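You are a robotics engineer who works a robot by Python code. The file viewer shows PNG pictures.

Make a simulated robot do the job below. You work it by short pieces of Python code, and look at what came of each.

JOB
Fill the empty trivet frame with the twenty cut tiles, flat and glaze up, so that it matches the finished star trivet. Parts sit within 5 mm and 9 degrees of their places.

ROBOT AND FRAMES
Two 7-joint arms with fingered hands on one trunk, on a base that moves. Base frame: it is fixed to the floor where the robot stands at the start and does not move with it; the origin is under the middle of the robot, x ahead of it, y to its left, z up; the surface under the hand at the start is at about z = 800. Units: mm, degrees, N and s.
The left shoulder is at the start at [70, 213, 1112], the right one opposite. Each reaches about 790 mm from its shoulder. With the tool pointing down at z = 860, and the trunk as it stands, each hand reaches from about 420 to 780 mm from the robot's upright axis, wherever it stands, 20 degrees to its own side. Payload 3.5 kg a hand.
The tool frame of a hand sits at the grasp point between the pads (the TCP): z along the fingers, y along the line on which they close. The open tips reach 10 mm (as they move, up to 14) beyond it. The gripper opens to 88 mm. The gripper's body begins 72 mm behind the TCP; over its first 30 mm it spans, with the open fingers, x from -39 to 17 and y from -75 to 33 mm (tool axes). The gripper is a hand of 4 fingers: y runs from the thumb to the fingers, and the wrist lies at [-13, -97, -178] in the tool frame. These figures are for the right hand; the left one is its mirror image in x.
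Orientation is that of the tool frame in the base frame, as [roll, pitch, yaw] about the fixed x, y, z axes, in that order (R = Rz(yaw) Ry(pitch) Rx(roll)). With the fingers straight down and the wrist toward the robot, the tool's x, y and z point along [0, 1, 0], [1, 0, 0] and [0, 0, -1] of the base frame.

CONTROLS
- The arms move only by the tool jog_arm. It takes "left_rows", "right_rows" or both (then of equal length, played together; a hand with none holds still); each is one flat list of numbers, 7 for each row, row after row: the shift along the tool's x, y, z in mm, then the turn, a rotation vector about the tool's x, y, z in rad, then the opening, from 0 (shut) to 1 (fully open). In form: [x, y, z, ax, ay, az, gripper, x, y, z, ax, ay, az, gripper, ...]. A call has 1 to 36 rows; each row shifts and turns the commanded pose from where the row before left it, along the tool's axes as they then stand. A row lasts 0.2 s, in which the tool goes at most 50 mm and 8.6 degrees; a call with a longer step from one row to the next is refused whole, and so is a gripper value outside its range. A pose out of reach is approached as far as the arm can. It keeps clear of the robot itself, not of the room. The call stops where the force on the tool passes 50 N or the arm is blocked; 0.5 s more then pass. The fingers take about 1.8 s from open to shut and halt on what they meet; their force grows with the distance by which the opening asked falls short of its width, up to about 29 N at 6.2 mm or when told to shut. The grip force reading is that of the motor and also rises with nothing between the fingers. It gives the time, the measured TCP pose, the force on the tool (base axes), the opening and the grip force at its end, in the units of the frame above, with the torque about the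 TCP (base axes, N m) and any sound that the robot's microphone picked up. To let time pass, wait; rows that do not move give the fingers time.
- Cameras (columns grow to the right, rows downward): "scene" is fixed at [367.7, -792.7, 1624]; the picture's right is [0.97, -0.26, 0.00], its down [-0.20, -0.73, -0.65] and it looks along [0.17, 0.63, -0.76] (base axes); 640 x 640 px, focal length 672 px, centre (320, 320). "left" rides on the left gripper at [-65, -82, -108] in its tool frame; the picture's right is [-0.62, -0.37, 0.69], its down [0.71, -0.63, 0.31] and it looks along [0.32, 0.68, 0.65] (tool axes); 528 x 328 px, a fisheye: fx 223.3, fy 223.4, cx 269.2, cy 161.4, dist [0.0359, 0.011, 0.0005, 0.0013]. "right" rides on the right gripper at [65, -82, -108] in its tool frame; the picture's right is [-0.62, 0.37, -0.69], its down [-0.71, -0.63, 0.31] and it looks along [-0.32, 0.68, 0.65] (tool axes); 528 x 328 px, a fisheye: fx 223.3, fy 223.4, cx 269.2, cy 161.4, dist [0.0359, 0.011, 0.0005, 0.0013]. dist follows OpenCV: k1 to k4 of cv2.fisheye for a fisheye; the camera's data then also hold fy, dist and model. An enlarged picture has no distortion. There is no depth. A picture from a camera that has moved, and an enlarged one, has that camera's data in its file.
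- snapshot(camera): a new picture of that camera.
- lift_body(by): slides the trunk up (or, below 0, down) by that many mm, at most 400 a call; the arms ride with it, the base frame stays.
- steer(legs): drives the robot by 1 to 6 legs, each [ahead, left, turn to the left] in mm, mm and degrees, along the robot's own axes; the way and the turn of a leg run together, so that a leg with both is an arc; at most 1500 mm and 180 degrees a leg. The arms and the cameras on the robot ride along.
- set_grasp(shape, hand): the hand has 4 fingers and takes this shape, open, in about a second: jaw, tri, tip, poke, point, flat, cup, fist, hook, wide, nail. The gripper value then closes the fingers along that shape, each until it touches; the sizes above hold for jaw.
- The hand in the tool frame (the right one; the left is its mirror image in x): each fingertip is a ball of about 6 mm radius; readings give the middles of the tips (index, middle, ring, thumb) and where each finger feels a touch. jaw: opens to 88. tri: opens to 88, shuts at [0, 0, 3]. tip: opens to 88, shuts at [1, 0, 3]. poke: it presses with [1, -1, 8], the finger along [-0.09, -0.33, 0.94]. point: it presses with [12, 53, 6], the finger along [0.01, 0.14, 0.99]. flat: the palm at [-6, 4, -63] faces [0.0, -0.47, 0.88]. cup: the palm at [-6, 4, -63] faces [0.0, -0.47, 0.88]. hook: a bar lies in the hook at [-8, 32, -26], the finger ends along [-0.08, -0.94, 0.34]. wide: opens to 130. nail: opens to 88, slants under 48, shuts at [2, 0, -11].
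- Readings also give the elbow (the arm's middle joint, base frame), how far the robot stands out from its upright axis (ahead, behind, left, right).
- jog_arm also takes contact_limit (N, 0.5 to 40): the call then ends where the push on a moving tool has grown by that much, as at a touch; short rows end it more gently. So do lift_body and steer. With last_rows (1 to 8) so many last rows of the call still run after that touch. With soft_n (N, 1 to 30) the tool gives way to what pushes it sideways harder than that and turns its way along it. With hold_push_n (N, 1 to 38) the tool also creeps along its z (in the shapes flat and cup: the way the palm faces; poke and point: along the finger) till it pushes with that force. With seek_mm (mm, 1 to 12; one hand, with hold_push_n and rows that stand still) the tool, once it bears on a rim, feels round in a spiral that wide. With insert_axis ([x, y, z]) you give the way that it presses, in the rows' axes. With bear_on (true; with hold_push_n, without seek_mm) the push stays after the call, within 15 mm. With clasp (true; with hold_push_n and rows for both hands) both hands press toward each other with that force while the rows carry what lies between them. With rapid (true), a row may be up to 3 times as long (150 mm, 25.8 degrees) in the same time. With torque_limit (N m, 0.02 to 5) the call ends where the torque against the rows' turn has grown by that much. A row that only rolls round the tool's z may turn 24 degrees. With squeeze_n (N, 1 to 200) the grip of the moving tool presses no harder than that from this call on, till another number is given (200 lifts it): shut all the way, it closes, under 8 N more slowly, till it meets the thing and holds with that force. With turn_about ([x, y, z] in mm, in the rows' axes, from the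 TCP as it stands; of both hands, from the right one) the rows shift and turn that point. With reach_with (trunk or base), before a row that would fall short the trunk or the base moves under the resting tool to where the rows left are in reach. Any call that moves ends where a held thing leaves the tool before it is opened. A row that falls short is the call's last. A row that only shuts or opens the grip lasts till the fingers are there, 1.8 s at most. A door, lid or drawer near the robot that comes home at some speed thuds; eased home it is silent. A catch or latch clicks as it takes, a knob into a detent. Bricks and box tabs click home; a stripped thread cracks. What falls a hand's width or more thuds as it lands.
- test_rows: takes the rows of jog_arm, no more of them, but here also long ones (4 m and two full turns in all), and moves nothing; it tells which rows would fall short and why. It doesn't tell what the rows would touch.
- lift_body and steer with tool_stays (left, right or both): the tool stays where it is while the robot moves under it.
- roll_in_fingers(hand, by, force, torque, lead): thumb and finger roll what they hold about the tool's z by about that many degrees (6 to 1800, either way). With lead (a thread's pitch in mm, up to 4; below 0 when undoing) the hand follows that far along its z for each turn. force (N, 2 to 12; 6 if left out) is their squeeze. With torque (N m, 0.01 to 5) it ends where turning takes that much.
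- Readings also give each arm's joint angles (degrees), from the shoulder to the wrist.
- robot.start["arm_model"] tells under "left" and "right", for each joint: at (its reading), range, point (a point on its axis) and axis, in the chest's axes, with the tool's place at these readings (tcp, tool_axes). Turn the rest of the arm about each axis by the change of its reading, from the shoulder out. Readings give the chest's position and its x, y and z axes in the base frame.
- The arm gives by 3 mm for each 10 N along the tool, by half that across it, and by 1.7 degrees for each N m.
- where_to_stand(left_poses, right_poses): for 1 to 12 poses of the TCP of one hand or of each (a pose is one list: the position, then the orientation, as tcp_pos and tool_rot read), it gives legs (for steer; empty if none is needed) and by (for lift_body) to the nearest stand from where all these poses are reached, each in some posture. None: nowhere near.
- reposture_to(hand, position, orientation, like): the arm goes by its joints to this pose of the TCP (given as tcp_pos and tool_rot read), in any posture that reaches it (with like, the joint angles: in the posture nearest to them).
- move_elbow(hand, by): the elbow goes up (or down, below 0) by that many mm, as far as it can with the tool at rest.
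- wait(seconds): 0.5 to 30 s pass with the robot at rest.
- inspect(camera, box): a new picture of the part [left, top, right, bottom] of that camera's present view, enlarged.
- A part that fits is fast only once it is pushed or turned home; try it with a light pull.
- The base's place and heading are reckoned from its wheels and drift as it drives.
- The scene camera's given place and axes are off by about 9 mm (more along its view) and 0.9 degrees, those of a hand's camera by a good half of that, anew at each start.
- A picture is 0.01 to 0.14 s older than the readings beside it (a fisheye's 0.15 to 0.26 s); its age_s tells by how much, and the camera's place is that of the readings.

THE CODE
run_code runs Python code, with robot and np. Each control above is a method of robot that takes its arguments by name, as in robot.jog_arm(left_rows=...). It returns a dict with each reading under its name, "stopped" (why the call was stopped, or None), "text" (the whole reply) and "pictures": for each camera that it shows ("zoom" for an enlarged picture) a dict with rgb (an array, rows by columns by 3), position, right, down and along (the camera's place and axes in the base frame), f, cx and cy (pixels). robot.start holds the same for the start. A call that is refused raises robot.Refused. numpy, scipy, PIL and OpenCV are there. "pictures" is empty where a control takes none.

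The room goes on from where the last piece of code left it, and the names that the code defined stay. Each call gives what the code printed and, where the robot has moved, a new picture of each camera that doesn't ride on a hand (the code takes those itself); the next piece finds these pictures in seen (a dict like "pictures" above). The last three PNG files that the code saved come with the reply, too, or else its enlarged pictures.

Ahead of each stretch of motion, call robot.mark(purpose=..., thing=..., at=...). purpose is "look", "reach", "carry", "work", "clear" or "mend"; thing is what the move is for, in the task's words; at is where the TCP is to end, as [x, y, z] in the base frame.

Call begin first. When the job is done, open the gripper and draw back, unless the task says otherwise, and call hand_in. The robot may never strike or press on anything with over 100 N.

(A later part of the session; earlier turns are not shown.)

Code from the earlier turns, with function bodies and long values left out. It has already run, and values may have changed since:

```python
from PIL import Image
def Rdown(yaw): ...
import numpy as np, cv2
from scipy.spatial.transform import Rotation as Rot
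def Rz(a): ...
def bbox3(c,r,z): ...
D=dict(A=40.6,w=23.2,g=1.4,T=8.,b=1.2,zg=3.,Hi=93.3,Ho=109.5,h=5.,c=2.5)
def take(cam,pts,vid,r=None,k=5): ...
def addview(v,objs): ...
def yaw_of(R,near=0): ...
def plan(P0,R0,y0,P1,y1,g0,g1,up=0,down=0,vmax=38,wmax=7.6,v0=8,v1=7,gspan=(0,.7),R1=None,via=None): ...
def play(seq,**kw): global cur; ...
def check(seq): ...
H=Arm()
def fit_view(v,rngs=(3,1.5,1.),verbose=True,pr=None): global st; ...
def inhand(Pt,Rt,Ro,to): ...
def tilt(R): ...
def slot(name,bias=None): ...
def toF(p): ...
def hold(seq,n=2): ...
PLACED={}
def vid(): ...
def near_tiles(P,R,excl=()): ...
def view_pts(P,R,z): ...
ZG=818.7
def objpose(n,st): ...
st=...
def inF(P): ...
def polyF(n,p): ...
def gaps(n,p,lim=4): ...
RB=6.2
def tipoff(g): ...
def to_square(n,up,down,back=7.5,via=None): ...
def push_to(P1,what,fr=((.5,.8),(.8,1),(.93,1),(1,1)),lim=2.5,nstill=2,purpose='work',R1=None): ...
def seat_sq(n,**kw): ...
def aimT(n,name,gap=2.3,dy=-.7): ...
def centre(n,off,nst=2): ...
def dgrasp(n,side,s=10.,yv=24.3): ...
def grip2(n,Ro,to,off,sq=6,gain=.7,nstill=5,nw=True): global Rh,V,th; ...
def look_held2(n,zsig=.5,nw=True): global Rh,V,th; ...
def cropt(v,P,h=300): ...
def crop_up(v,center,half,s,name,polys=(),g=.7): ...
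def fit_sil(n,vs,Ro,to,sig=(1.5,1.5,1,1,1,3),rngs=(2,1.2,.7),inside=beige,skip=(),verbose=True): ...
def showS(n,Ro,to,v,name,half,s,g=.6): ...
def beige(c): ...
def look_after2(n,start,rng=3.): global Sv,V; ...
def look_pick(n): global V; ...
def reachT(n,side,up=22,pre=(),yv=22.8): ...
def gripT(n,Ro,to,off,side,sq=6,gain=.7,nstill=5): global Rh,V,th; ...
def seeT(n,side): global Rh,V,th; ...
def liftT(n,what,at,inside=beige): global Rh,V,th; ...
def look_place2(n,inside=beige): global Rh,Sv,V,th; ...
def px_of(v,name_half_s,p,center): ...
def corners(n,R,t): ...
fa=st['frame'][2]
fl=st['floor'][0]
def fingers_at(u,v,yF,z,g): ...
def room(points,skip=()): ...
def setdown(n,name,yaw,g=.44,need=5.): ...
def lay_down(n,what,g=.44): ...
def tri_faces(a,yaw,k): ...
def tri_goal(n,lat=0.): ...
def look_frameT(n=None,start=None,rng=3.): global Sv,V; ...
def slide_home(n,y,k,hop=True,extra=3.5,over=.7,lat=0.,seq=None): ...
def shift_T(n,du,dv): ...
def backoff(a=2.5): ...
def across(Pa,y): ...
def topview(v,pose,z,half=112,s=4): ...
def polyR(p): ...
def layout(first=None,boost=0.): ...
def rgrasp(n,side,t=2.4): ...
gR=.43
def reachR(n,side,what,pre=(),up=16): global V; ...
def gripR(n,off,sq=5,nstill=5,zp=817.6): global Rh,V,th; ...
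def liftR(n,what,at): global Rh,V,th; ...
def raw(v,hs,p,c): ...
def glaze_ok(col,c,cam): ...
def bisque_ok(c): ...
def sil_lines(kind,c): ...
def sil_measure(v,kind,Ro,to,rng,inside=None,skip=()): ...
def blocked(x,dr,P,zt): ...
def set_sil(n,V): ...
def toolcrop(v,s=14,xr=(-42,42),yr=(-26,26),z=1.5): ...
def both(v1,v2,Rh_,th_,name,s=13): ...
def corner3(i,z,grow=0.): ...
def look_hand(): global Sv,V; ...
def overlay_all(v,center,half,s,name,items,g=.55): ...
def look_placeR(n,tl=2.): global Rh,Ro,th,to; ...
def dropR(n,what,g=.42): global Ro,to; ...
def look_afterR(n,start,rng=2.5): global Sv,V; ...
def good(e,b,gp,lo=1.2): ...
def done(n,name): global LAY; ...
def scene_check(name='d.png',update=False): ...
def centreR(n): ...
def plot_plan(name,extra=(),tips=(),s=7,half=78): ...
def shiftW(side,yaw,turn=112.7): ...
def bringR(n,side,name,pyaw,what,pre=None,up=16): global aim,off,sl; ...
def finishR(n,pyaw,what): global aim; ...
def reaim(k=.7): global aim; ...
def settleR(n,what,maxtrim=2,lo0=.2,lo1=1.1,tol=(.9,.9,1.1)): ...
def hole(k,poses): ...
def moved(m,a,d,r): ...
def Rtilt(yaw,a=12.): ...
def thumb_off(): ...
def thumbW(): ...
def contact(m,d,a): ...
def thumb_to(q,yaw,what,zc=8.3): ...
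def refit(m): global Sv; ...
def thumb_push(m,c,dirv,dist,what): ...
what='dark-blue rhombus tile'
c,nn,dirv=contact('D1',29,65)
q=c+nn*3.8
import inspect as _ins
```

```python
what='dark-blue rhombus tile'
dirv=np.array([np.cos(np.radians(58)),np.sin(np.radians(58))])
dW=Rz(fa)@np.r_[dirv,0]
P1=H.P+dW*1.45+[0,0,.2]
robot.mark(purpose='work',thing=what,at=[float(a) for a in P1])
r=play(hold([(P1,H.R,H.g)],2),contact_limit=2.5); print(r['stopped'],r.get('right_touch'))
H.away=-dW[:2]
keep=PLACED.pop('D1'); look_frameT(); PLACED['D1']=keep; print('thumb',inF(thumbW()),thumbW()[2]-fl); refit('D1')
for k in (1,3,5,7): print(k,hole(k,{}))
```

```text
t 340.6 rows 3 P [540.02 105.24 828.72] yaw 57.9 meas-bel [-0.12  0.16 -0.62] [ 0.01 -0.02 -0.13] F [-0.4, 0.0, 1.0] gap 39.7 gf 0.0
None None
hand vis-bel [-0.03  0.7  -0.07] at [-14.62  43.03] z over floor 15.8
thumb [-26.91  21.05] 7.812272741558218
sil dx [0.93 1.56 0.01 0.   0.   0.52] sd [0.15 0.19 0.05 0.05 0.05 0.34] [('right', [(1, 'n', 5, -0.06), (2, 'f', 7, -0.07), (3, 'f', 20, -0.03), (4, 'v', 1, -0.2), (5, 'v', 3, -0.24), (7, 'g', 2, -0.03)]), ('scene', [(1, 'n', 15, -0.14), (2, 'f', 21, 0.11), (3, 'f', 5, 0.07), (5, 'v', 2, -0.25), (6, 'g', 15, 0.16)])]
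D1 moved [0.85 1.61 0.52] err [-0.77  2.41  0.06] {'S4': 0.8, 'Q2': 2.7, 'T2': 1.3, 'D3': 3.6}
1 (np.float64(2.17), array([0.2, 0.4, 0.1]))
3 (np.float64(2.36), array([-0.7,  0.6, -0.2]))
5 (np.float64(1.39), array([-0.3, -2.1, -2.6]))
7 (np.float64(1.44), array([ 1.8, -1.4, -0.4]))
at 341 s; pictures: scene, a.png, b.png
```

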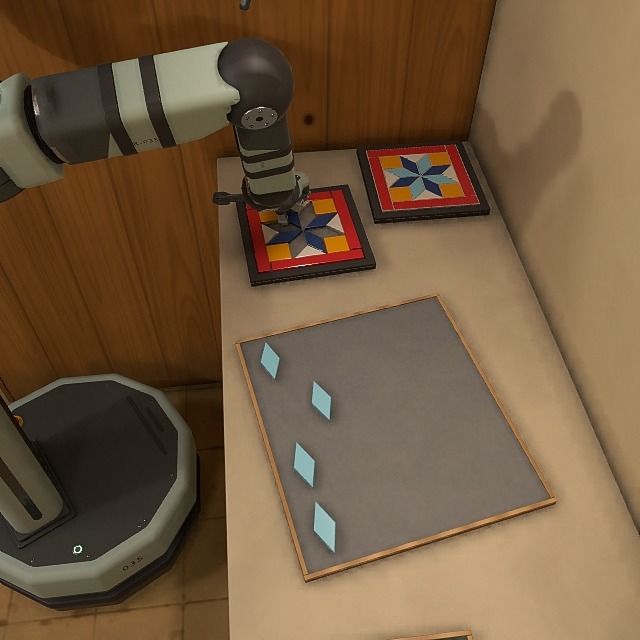

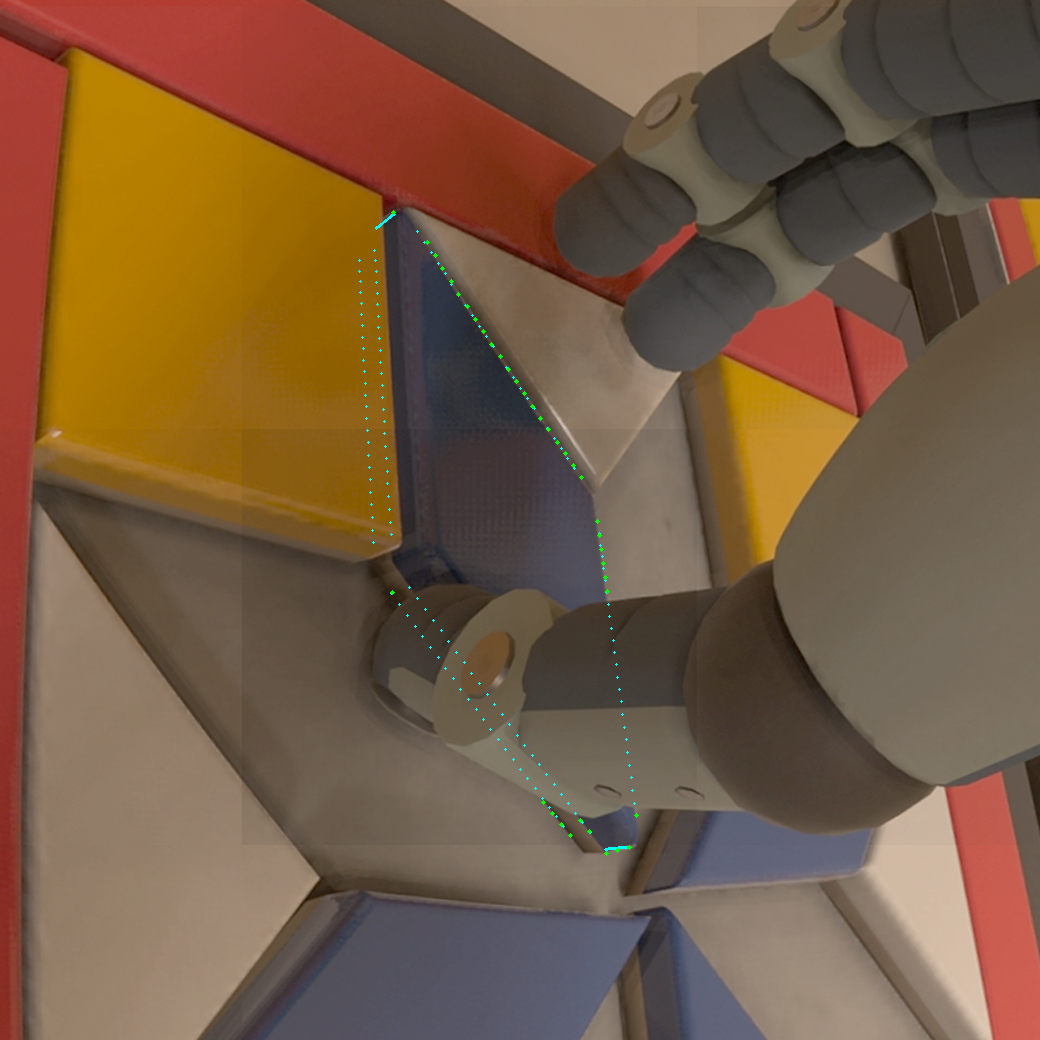

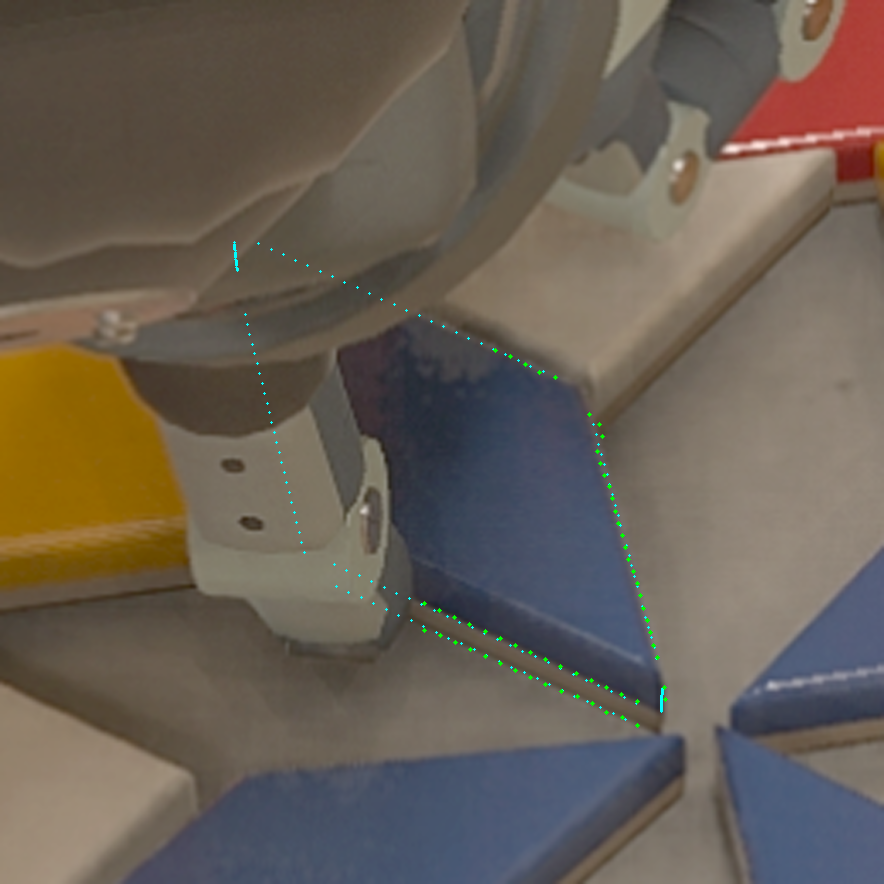

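```python
def simpush(m,c,dirv,dist,cc=14.):
    p=toF(st[m]).copy(); 
    # sticking contact, ellipsoid limit surface
    P=polyF(m,p); 
    i=np.argmin(np.linalg.norm(P,axis=1))
    rr=c-nn*(RB-.15)-p[:2]; v=dirv*dist
    A=np.array([[cc**2+rr[0]**2,rr[0]*rr[1]],[rr[0]*rr[1],cc**2+rr[1]**2]])/(cc**2+rr@rr)
    vv=A@v; w=(rr[0]*vv[1]-rr[1]*vv[0])/cc**2
    return p+np.r_[vv,np.degrees(w)]
for d in (17,20,23):
  for a in (135,150,165):
    c,nn,dirv=contact('D2',d,a)
    clr={m:round(float(-cv2.pointPolygonTest(polyF(m,toF(st[m])).astype(np.float32),tuple(float(x) for x in c+nn*3.5),True)-RB),1) for m in ('D2','D3')}
    for dist in (1.3,2.):
        p=simpush('D2',c,dirv,dist); print(d,a,dist,(p-slot('R4',0)+[0,0,360]).round(1),[hole(k,{'D2':p})[0] for k in (3,5)],clr)
```

```text
17 135 1.3 [-0.9 -0.6 -1.8] [np.float64(2.3), np.float64(2.0)] {'D2': 3.3, 'D3': 2.5}
17 135 2.0 [-1.4 -0.4 -0.8] [np.float64(2.28), np.float64(2.22)] {'D2': 3.3, 'D3': 2.5}
17 150 1.3 [-1.1 -0.7 -2.3] [np.float64(2.32), np.float64(1.93)] {'D2': 3.3, 'D3': 2.5}
17 150 2.0 [-1.8 -0.6 -1.6] [np.float64(2.3), np.float64(2.17)] {'D2': 3.3, 'D3': 2.5}
17 165 1.3 [-1.3 -0.8 -2.9] [np.float64(2.34), np.float64(1.83)] {'D2': 3.3, 'D3': 2.5}
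17 165 2.0 [-2.  -0.7 -2.5] [np.float64(2.34), np.float64(2.09)] {'D2': 3.3, 'D3': 2.5}
20 135 1.3 [-1.  -0.5 -1.9] [np.float64(2.25), np.float64(2.02)] {'D2': 3.4, 'D3': 4.7}
20 135 2.0 [-1.5 -0.3 -1. ] [np.float64(2.2), np.float64(2.25)] {'D2': 3.4, 'D3': 4.7}
20 150 1.3 [-1.2 -0.6 -2.5] [np.float64(2.27), np.float64(1.93)] {'D2': 3.4, 'D3': 4.7}
20 150 2.0 [-1.8 -0.4 -1.9] [np.float64(2.22), np.float64(2.18)] {'D2': 3.4, 'D3': 4.7}
20 165 1.3 [-1.3 -0.7 -3.1] [np.float64(2.29), np.float64(1.8)] {'D2': 3.4, 'D3': 4.7}
20 165 2.0 [-2.  -0.6 -2.9] [np.float64(2.26), np.float64(2.06)] {'D2': 3.4, 'D3': 4.7}
23 135 1.3 [-1.  -0.3 -2.1] [np.float64(2.19), np.float64(2.01)] {'D2': 3.3, 'D3': 6.9}
23 135 2.0 [-1.6 -0.1 -1.4] [np.float64(2.08), np.float64(2.22)] {'D2': 3.3, 'D3': 6.9}
23 150 1.3 [-1.2 -0.4 -2.8] [np.float64(2.2), np.float64(1.91)] {'D2': 3.3, 'D3': 6.9}
23 150 2.0 [-1.8 -0.2 -2.3] [np.float64(2.12), np.float64(2.16)] {'D2': 3.3, 'D3': 6.9}
23 165 1.3 [-1.3 -0.6 -3.4] [np.float64(2.22), np.float64(1.77)] {'D2': 3.3, 'D3': 6.9}
23 165 2.0 [-2.  -0.4 -3.4] [np.float64(2.15), np.float64(1.98)] {'D2': 3.3, 'D3': 6.9}
at 341 s; pictures: none, as the robot has not moved
```

```python
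c,nn,dirv=contact('D2',20.5,138)
q=c+nn*3.8; print(c,nn,q)
ok=thumb_to(q,58,what)
T=inF(thumbW())
print(ok,{m:round(float(-cv2.pointPolygonTest(polyF(m,toF(st[m])).astype(np.float32),tuple(float(x) for x in T),True)-RB),1) for m in ('D2','D3')})
refit('D2')
```

```text
[-12.06 -21.62] [ 0.66 -0.75] [ -9.54 -24.47]
t 342.9 rows 11 P [555.01  59.65 829.05] yaw 58.0 meas-bel [ 0.39 -0.55 -0.35] [ 0.17 -0.11 -0.2 ] F [0.2, -0.5, 0.7] gap 39.7 gf 0.1
None [[7.1, 25.9, 3.2], [-7.8, 25.4, 4.0], [-21.2, -6.2, -46.9], [0.2, -26.9, 1.9]]
hand vis-bel [-0.01 -0.45  0.75] at [ 2.72 -2.89] z over floor 17.0
thumb at [ -9.56 -24.86] 9.0 wanted [ -9.54 -24.47]
True {'D2': 3.9, 'D3': 4.9}
sil dx [-0.03  0.24  0.01  0.   -0.    0.32] sd [0.16 0.1  0.05 0.05 0.05 0.25] [('right', [(0, 'n', 21, -0.26), (1, 'f', 15, -0.0), (2, 'f', 21, -0.07), (3, 'f', 21, 0.1), (4, 'v', 3, -0.59), (5, 'v', 2, -0.35)]), ('scene', [(1, 'n', 10, 0.29), (2, 'f', 10, 0.03), (3, 'f', 21, -0.08), (4, 'v', 2, -0.5), (5, 'v', 2, 0.32), (7, 'g', 6, 0.0)])]
D2 moved [-0.04  0.24  0.32] err [-0.07 -0.64 -3.2 ] {'S2': 2.4, 'Q4': 2.5, 'T3': 1.2, 'D3': 2.9, 'D4': 3.0}
at 343 s; pictures: scene, a.png, b.png
```

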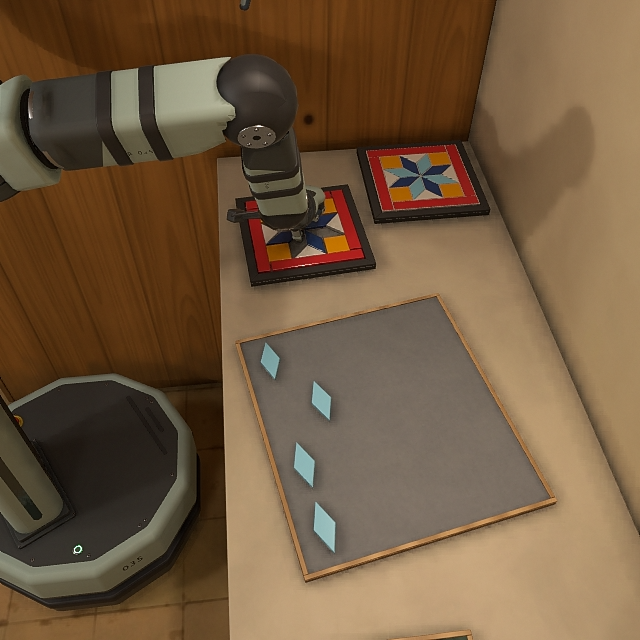

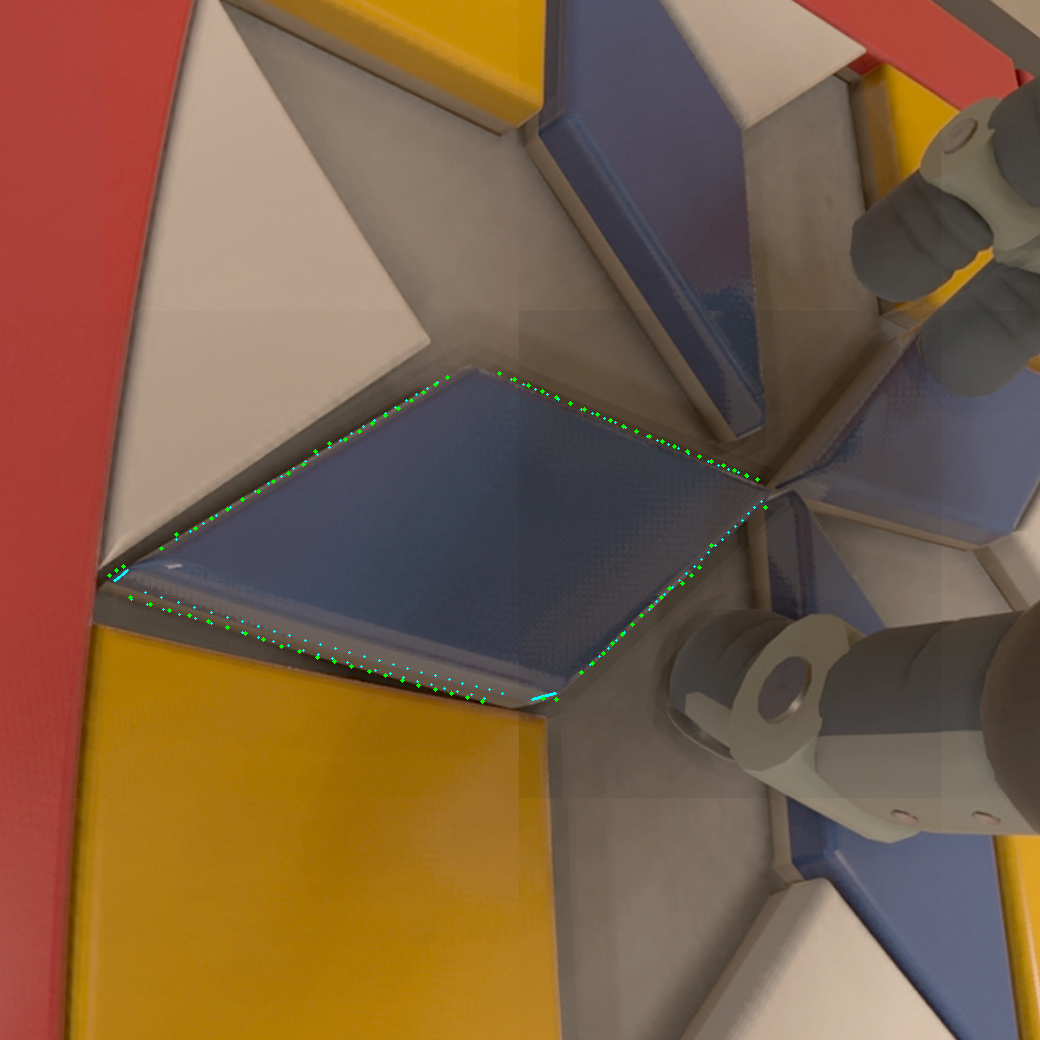

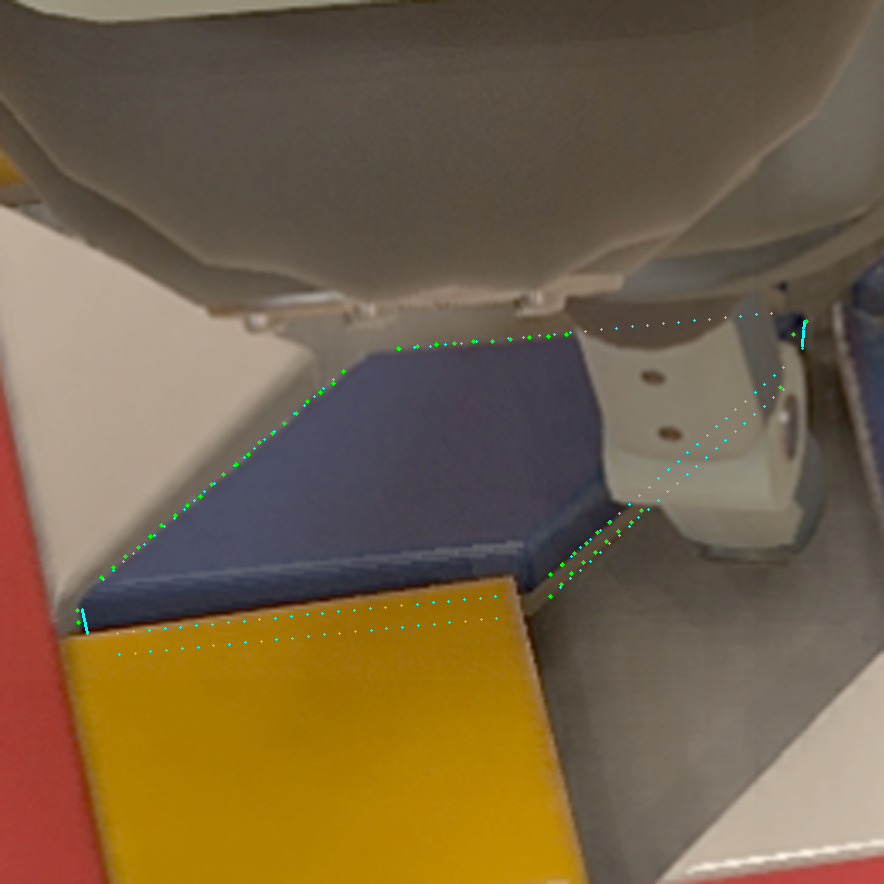

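```python
c,nn,dirv=contact('D2',20.5,138)
thumb_push('D2',c,dirv,1.8,what)
for k in (1,3,5,7): print(k,hole(k,{}))
plot_plan('c.png',extra=[slot('R%d'%k,0)+hole(k,{})[1] for k in (1,3,5,7)],tips=[inF(thumbW())])
```

```text
t 344.1 rows 5 P [551.4   64.2  828.75] yaw 57.9 meas-bel [-0.5   0.4  -1.05] [-0.02  0.01  0.02] F [0.0, 0.1, 0.4] gap 39.7 gf 0.0
None None
hand vis-bel [-0.66  0.33 -0.33] at [-1.79  2.21] z over floor 15.6
thumb at [-14.07 -19.77] 7.6 wanted [-13.4  -20.05]
sil dx [-1.96  1.63  0.01  0.   -0.    2.47] sd [0.2  0.1  0.05 0.05 0.05 0.33] [('right', [(0, 'n', 21, -0.14), (1, 'f', 8, -0.17), (2, 'f', 18, -0.07), (4, 'v', 2, -0.1), (5, 'v', 1, 0.09), (6, 'g', 6, 0.49)]), ('scene', [(1, 'n', 10, 0.15), (2, 'f', 11, -0.03), (3, 'f', 12, -0.1), (4, 'v', 2, -0.39), (5, 'v', 2, -0.1), (7, 'g', 5, -0.12)])]
D2 moved [-2.04  1.52  2.47] err [-2.11  0.89 -0.73] {'S2': 0.9, 'T3': 0.0}
1 (np.float64(2.17), array([0.2, 0.4, 0.1]))
3 (np.float64(1.67), array([-1. ,  1.4, -0.2]))
5 (np.float64(2.47), array([-0.7, -0.3, -0.3]))
7 (np.float64(1.44), array([ 1.8, -1.4, -0.4]))
at 344 s; pictures: scene, a.png, b.png, c.png
```

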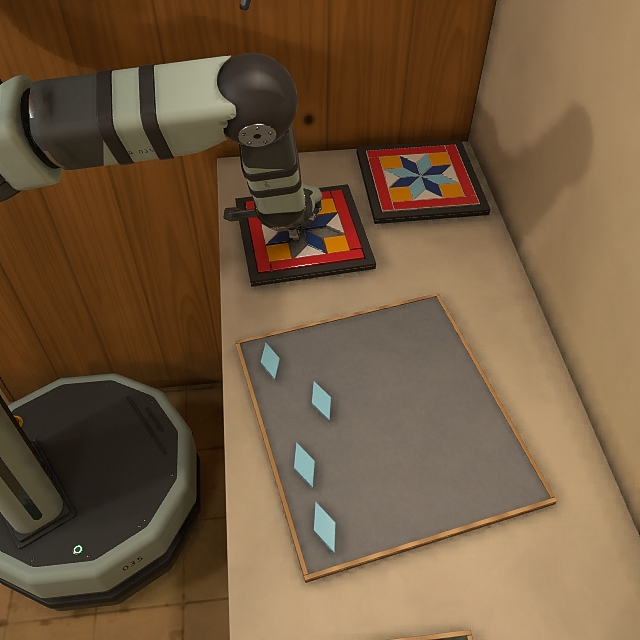

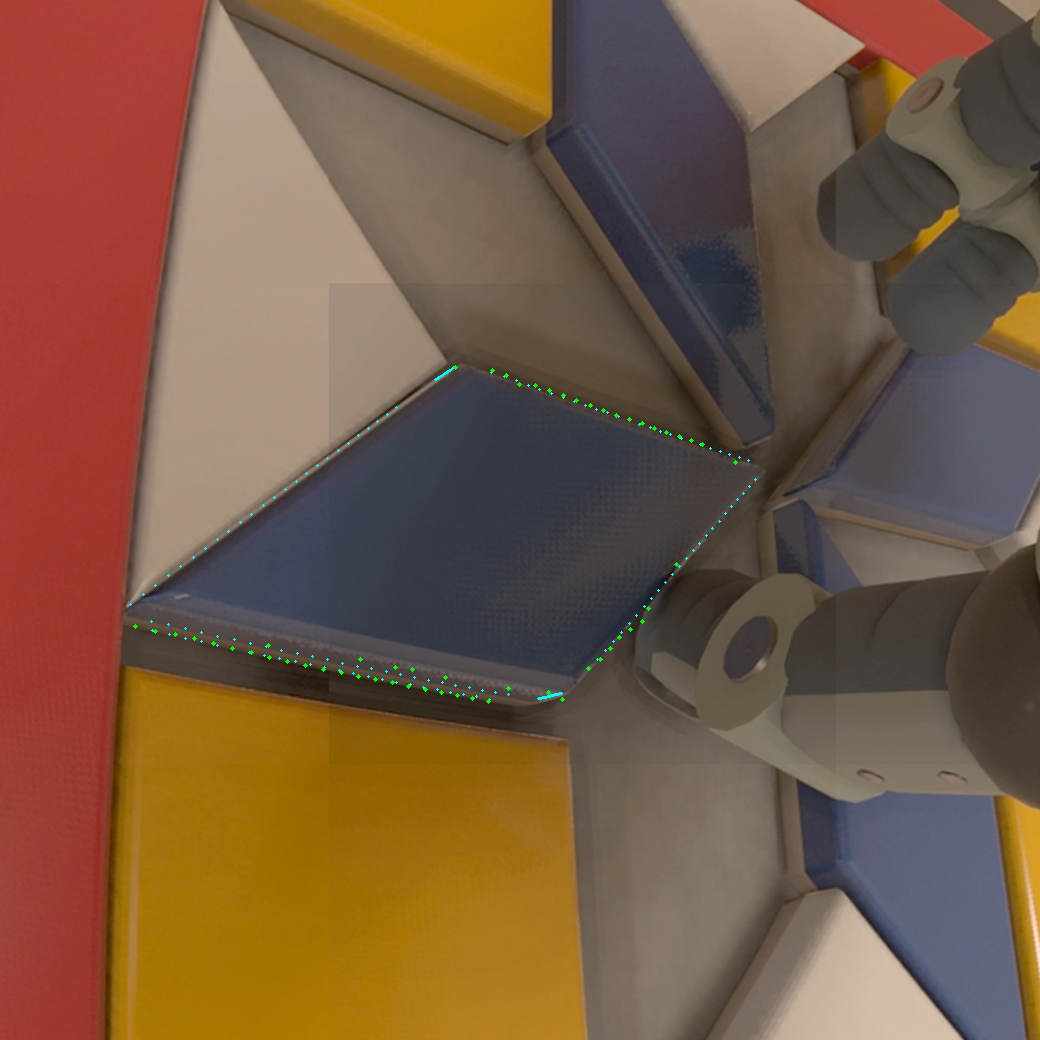

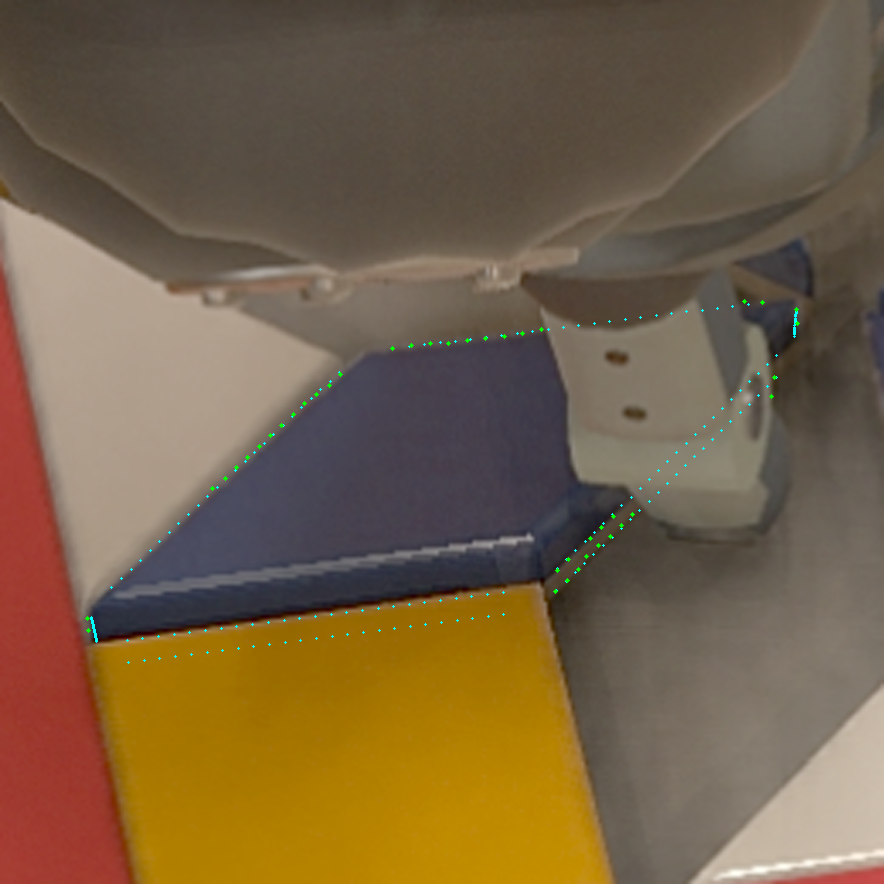

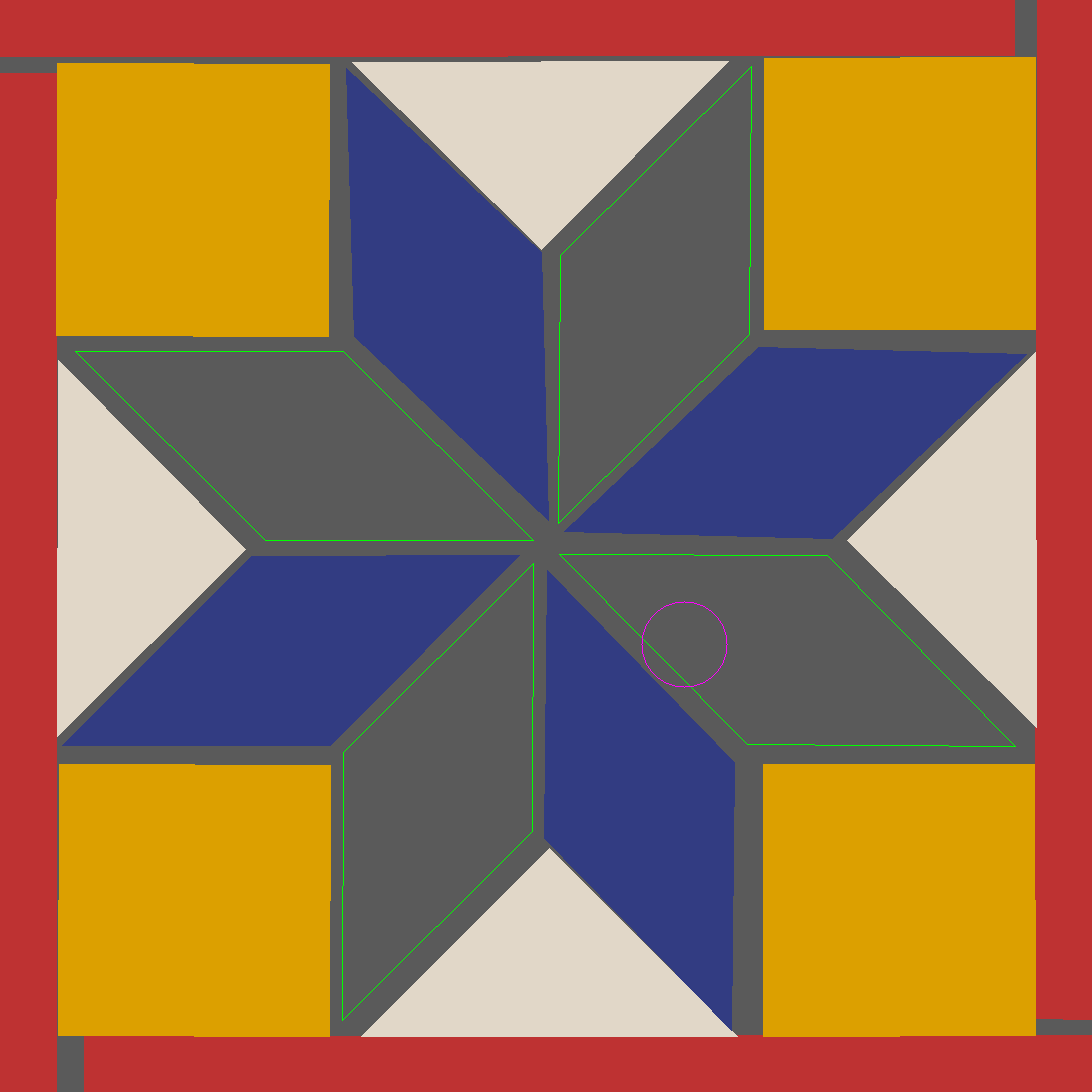

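```python
LAY=layout()
for k,p in LAY.items(): print(k,p-slot(k,0),gaps('L1',p))
for m in ['L1','L2','L3','L4']: print(m,st[m],rgrasp(m,-1))
def reach_seq_from_push(n,side,up=16):
    yaw,off=rgrasp(n,side); R=Rdown(yaw); G=np.r_[st[n][:2],ZG+.9]-R@np.r_[off,0]
    a=np.r_[H.away,0]
    seq=[(H.P+a*1.8+[0,0,3],H.R,H.g),(H.P+a*2.5+[0,0,12],H.R,H.g)]
    body=plan(seq[-1][0],Rdown(H.y),H.y,G+[0,0,14],yaw,H.g,gR,up=up,down=24,v0=8,v1=6,gspan=(.2,.7),wmax=7.0)
    e=Rot.from_matrix(Rdown(H.y).T@H.R).as_rotvec(); K=min(7,len(body)-2)
    body=[(P,R_@Rot.from_rotvec(e*max(0,1-(i+1)/K)).as_matrix(),g) for i,(P,R_,g) in enumerate(body)]
    seq+=body+[(G+[0,0,dz],R,gR) for dz in(9,4.5,1.2,0,0)]
    return seq,G,R,yaw,off
seq,G,R,yaw,off=reach_seq_from_push('L1',-1)
print(check(seq)); 
Rp=H.R
for P,R_,g in seq:
    print(P.round(1),'%.1f'%yaw_of(R_),'%.2f'%g,'step %.1f'%np.degrees(np.linalg.norm(Rot.from_matrix(Rp.T@R_).as_rotvec())),'thumb z %.1f'%((P+R_@np.array([0,-(6.5+44*g),2.5]))[2]-fl)); Rp=R_
```

```text
least gap 1.33
R1 [0.3  0.34 0.05] {'S4': 2.9, 'Q1': 2.1, 'T2': 2.9, 'D3': 3.9, 'D4': 2.4, 'D1': 2.3}
R3 [-0.95  1.33 -0.22] {'S2': 2.3, 'Q2': 1.8, 'T3': 3.4, 'D1': 2.1, 'D2': 1.6}
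R5 [-0.97 -0.44  0.09] {'S3': 2.6, 'Q4': 2.6, 'T1': 3.8, 'D3': 2.7, 'D2': 2.5}
R7 [ 1.63 -1.26 -0.22] {'S1': 1.7, 'Q3': 2.0, 'T4': 2.5, 'D3': 1.3, 'D4': 1.4}
L1 [ 439.72 -203.21   89.71] (np.float64(-22.787849651053108), array([ 2.4, -0.8]))
L2 [ 496.41 -290.29   94.44] (np.float64(-18.0624228471532), array([ 2.4, -0.8]))
L3 [ 449.2  -382.85   94.63] (np.float64(-17.868358343363113), array([ 2.4, -0.8]))
L4 [ 453.96 -472.74   95.14] (np.float64(-17.362406087051454), array([ 2.4, -0.8]))
every row is in reach
[552.   63.3 831.4] 57.9 0.45 step 0.0 thumb z 10.6
[552.5  62.8 840.4] 57.9 0.45 step 0.0 thumb z 19.6
[549.5  55.5 847.7] 55.7 0.45 step 2.8 thumb z 27.6
[541.9  37.6 851.6] 50.3 0.45 step 5.7 thumb z 32.3
[532.6  15.4 854. ] 43.7 0.45 step 6.9 thumb z 35.5
[523.3  -6.8 855.5] 37.0 0.45 step 6.9 thumb z 37.8
[513.9 -28.9 856.4] 30.4 0.44 step 6.9 thumb z 39.5
[504.6 -51.1 856.9] 23.7 0.44 step 6.9 thumb z 40.8
[495.3 -73.3 857. ] 17.0 0.44 step 6.9 thumb z 41.7
[485.9 -95.5 856.7] 10.4 0.44 step 6.7 thumb z 41.4
[ 476.6 -117.6  855.9] 3.7 0.43 step 6.7 thumb z 40.6
[ 467.3 -139.8  854.6] -3.0 0.43 step 6.7 thumb z 39.3
[ 458.2 -161.5  852.6] -9.5 0.43 step 6.5 thumb z 37.3
[ 450.5 -179.7  849.9] -15.0 0.43 step 5.5 thumb z 34.5
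[ 444.5 -194.   846.2] -19.3 0.43 step 4.3 thumb z 30.9
[ 440.4 -203.5  840.7] -22.1 0.43 step 2.9 thumb z 25.4
[ 439.5 -205.7  833.6] -22.8 0.43 step 0.7 thumb z 18.3
[ 439.5 -205.7  828.6] -22.8 0.43 step 0.0 thumb z 13.3
[ 439.5 -205.7  824.1] -22.8 0.43 step 0.0 thumb z 8.8
[ 439.5 -205.7  820.8] -22.8 0.43 step 0.0 thumb z 5.5
[ 439.5 -205.7  819.6] -22.8 0.43 step 0.0 thumb z 4.3
[ 439.5 -205.7  819.6] -22.8 0.43 step 0.0 thumb z 4.3
at 344 s; pictures: scene
```

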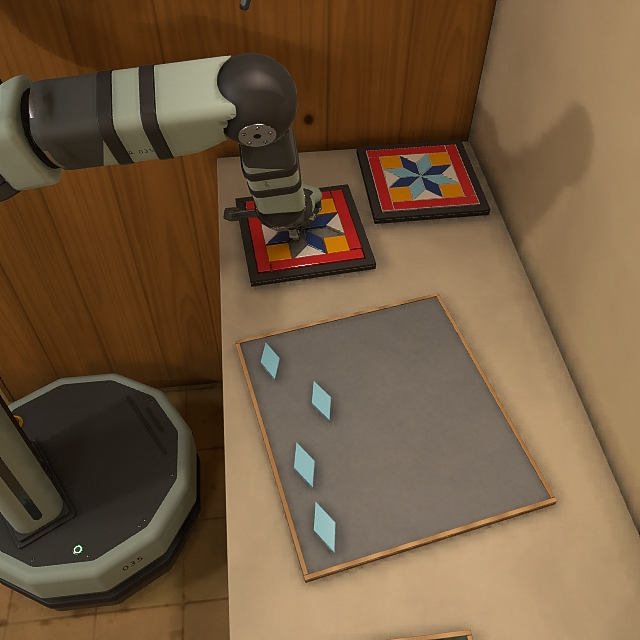

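```python
print([k for k in st], D)
S_=take('scene',bbox3(np.r_[st['L1'][:2],816],60,816),'S'+vid())
print(S_.keys())
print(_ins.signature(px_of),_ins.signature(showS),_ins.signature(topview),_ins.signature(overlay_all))
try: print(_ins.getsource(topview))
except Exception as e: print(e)
```

```text
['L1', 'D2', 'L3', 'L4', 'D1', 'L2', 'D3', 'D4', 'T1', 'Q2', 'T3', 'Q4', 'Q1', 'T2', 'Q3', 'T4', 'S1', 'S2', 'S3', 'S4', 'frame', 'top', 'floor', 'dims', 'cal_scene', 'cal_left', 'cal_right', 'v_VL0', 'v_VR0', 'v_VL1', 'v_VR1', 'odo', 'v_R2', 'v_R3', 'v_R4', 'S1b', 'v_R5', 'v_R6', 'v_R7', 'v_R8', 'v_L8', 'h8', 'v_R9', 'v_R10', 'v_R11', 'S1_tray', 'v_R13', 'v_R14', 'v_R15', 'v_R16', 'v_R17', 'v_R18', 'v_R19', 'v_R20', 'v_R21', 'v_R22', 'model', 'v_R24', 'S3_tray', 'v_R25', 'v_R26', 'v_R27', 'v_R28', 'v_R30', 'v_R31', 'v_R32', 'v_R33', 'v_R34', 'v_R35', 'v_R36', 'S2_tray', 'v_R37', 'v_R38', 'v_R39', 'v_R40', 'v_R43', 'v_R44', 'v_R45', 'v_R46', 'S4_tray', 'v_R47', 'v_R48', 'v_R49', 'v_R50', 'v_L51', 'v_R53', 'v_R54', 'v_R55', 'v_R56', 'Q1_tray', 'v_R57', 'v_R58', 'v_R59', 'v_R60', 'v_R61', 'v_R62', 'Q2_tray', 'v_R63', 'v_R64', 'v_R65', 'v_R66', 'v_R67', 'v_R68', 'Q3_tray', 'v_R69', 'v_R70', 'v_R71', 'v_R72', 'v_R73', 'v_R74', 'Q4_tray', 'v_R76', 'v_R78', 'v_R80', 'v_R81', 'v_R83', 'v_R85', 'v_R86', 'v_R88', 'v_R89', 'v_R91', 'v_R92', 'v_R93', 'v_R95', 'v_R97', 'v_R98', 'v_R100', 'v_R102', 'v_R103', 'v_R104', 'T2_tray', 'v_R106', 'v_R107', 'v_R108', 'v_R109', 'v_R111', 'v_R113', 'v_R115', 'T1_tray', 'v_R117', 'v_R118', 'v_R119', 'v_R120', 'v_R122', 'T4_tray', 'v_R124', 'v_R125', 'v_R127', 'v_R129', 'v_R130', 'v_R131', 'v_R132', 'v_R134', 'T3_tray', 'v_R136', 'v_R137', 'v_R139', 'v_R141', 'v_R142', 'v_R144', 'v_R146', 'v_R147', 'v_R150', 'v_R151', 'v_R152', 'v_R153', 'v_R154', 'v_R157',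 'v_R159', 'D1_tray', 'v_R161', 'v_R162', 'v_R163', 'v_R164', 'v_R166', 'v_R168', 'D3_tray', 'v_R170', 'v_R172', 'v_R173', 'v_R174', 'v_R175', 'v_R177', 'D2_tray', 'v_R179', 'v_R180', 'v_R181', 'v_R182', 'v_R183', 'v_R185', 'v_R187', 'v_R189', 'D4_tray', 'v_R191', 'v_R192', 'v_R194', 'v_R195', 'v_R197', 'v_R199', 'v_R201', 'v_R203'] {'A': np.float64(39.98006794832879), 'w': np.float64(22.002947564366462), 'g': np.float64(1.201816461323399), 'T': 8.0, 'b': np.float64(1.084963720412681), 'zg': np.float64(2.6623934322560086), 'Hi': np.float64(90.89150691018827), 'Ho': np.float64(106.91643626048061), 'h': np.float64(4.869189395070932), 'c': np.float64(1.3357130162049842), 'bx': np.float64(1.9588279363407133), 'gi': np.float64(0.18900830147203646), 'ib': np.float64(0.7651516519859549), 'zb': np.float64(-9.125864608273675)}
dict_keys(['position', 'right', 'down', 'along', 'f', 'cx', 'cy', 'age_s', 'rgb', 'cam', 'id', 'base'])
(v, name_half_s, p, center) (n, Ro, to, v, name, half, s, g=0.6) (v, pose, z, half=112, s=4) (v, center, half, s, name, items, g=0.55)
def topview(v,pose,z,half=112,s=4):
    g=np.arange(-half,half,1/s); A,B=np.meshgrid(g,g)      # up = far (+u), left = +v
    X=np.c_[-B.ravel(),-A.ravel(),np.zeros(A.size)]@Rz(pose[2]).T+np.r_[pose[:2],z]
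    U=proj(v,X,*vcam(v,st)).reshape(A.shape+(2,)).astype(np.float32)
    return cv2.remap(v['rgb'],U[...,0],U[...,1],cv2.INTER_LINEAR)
at 344 s; pictures: 3903_zoom.png, 3904_zoom.png
```

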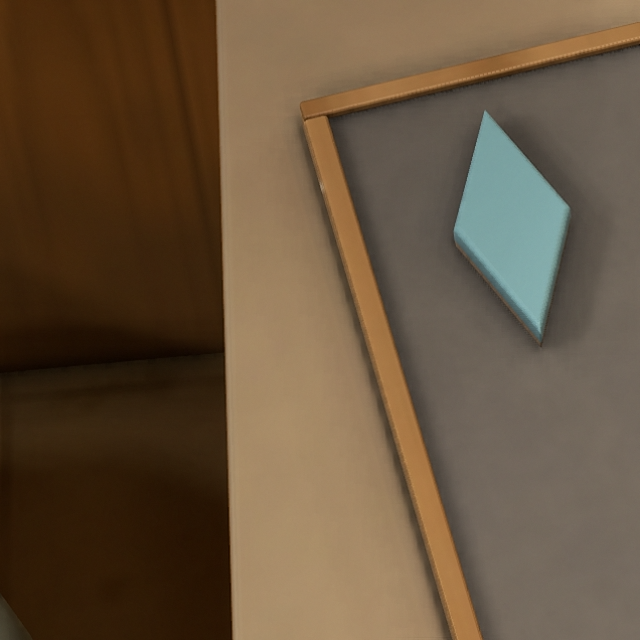

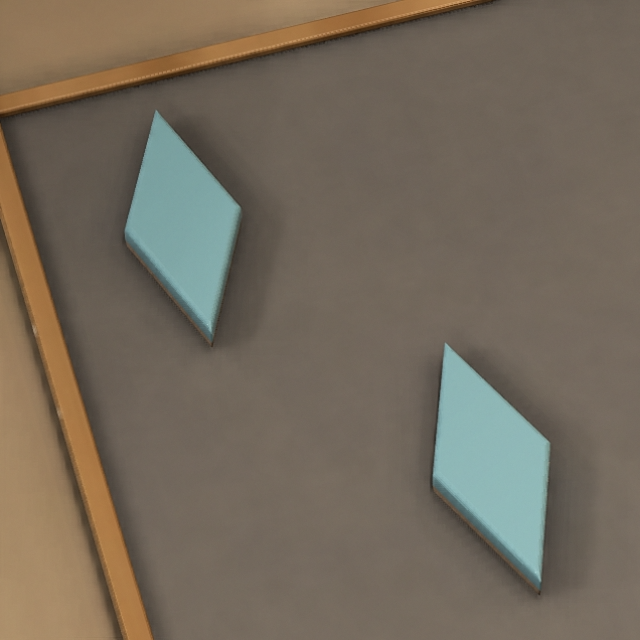

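```python
im=topview(S_,np.r_[st['L1'][:2],0],812.,half=60,s=7)
for t in ([0,-(6.5+44*gR),2.5],[7.1,6.5+44*gR,3],[-7.8,6.5+44*gR,3]):
    p=G+R@np.array(t); cv2.circle(im,(int((60-(p[1]-st['L1'][1]))*7),int((60-(p[0]-st['L1'][0]))*7)),int(RB*7),(255,0,255),1)
Image.fromarray(im).save('a.png')
```

```text
at 344 s; pictures: a.png
```

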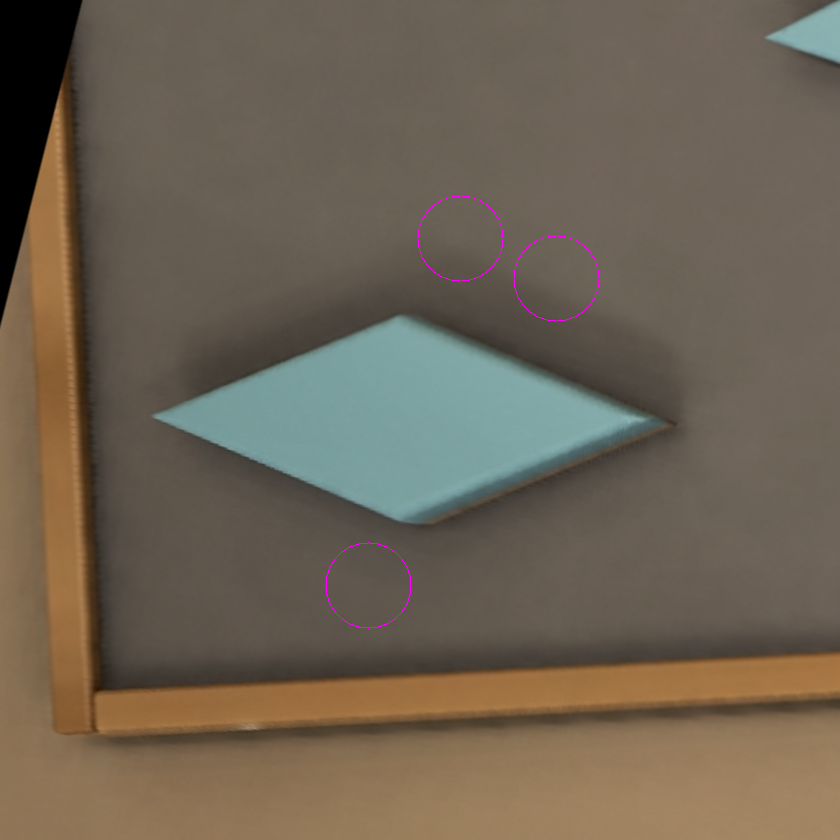

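```python
n='L1'; what='light-blue rhombus tile'; H.side=-1; H.slot='R5'; sl=slot('R5',0); aim=LAY['R5']-shiftW(-1,-48)
seq,G,R,yaw,off=reach_seq_from_push(n,-1)
robot.mark(purpose='reach',thing=what,at=[float(a) for a in G])
r=play(seq); print('touch',r.get('right_touch')); H.goal=(G,R,yaw)
V=take('right',view_pts(H.P,H.R,816),'R'+vid()); addview(V,near_tiles(H.P,H.R))
Pt,Rt=fit_view(V,rngs=(3,1.5,.8)); print('vis-bel',Pt-H.P)
H.P,H.R=Pt,Rt; H.y=yaw_of(Rt,H.y); e=inhand(Pt,Rt,*objpose(n,st))[1]; print('tile in tool',e,'wanted',off,'z',Pt[2],'tilt',tilt(Rt@np.diag([1,-1,-1.])))
showS(n,*objpose(n,st),V,'a.png',400,1.3)
```

```text
t 348.7 rows 22 P [ 439.52 -205.73  819.6 ] yaw -22.8 meas-bel [ 0.48 -2.17  0.9 ] [-0.    0.    0.09] F [0.1, 0.1, 0.0] gap 38.5 gf 0.1
touch None
R206 68 mad 0.02 out 0.00
view R206 [ 0.42 -0.14  0.82 -0.01 -0.    0.01] sd [0.2  0.37 0.41 0.13 0.13 0.12] {'L1': 68}
vis-bel [ 0.98 -2.11  1.84]
tile in tool [ 3.97 -2.52  4.63] wanted [ 2.4 -0.8] z 821.4351307521717 tilt [-0.05  0.01]
at 349 s; pictures: scene, a.png
```

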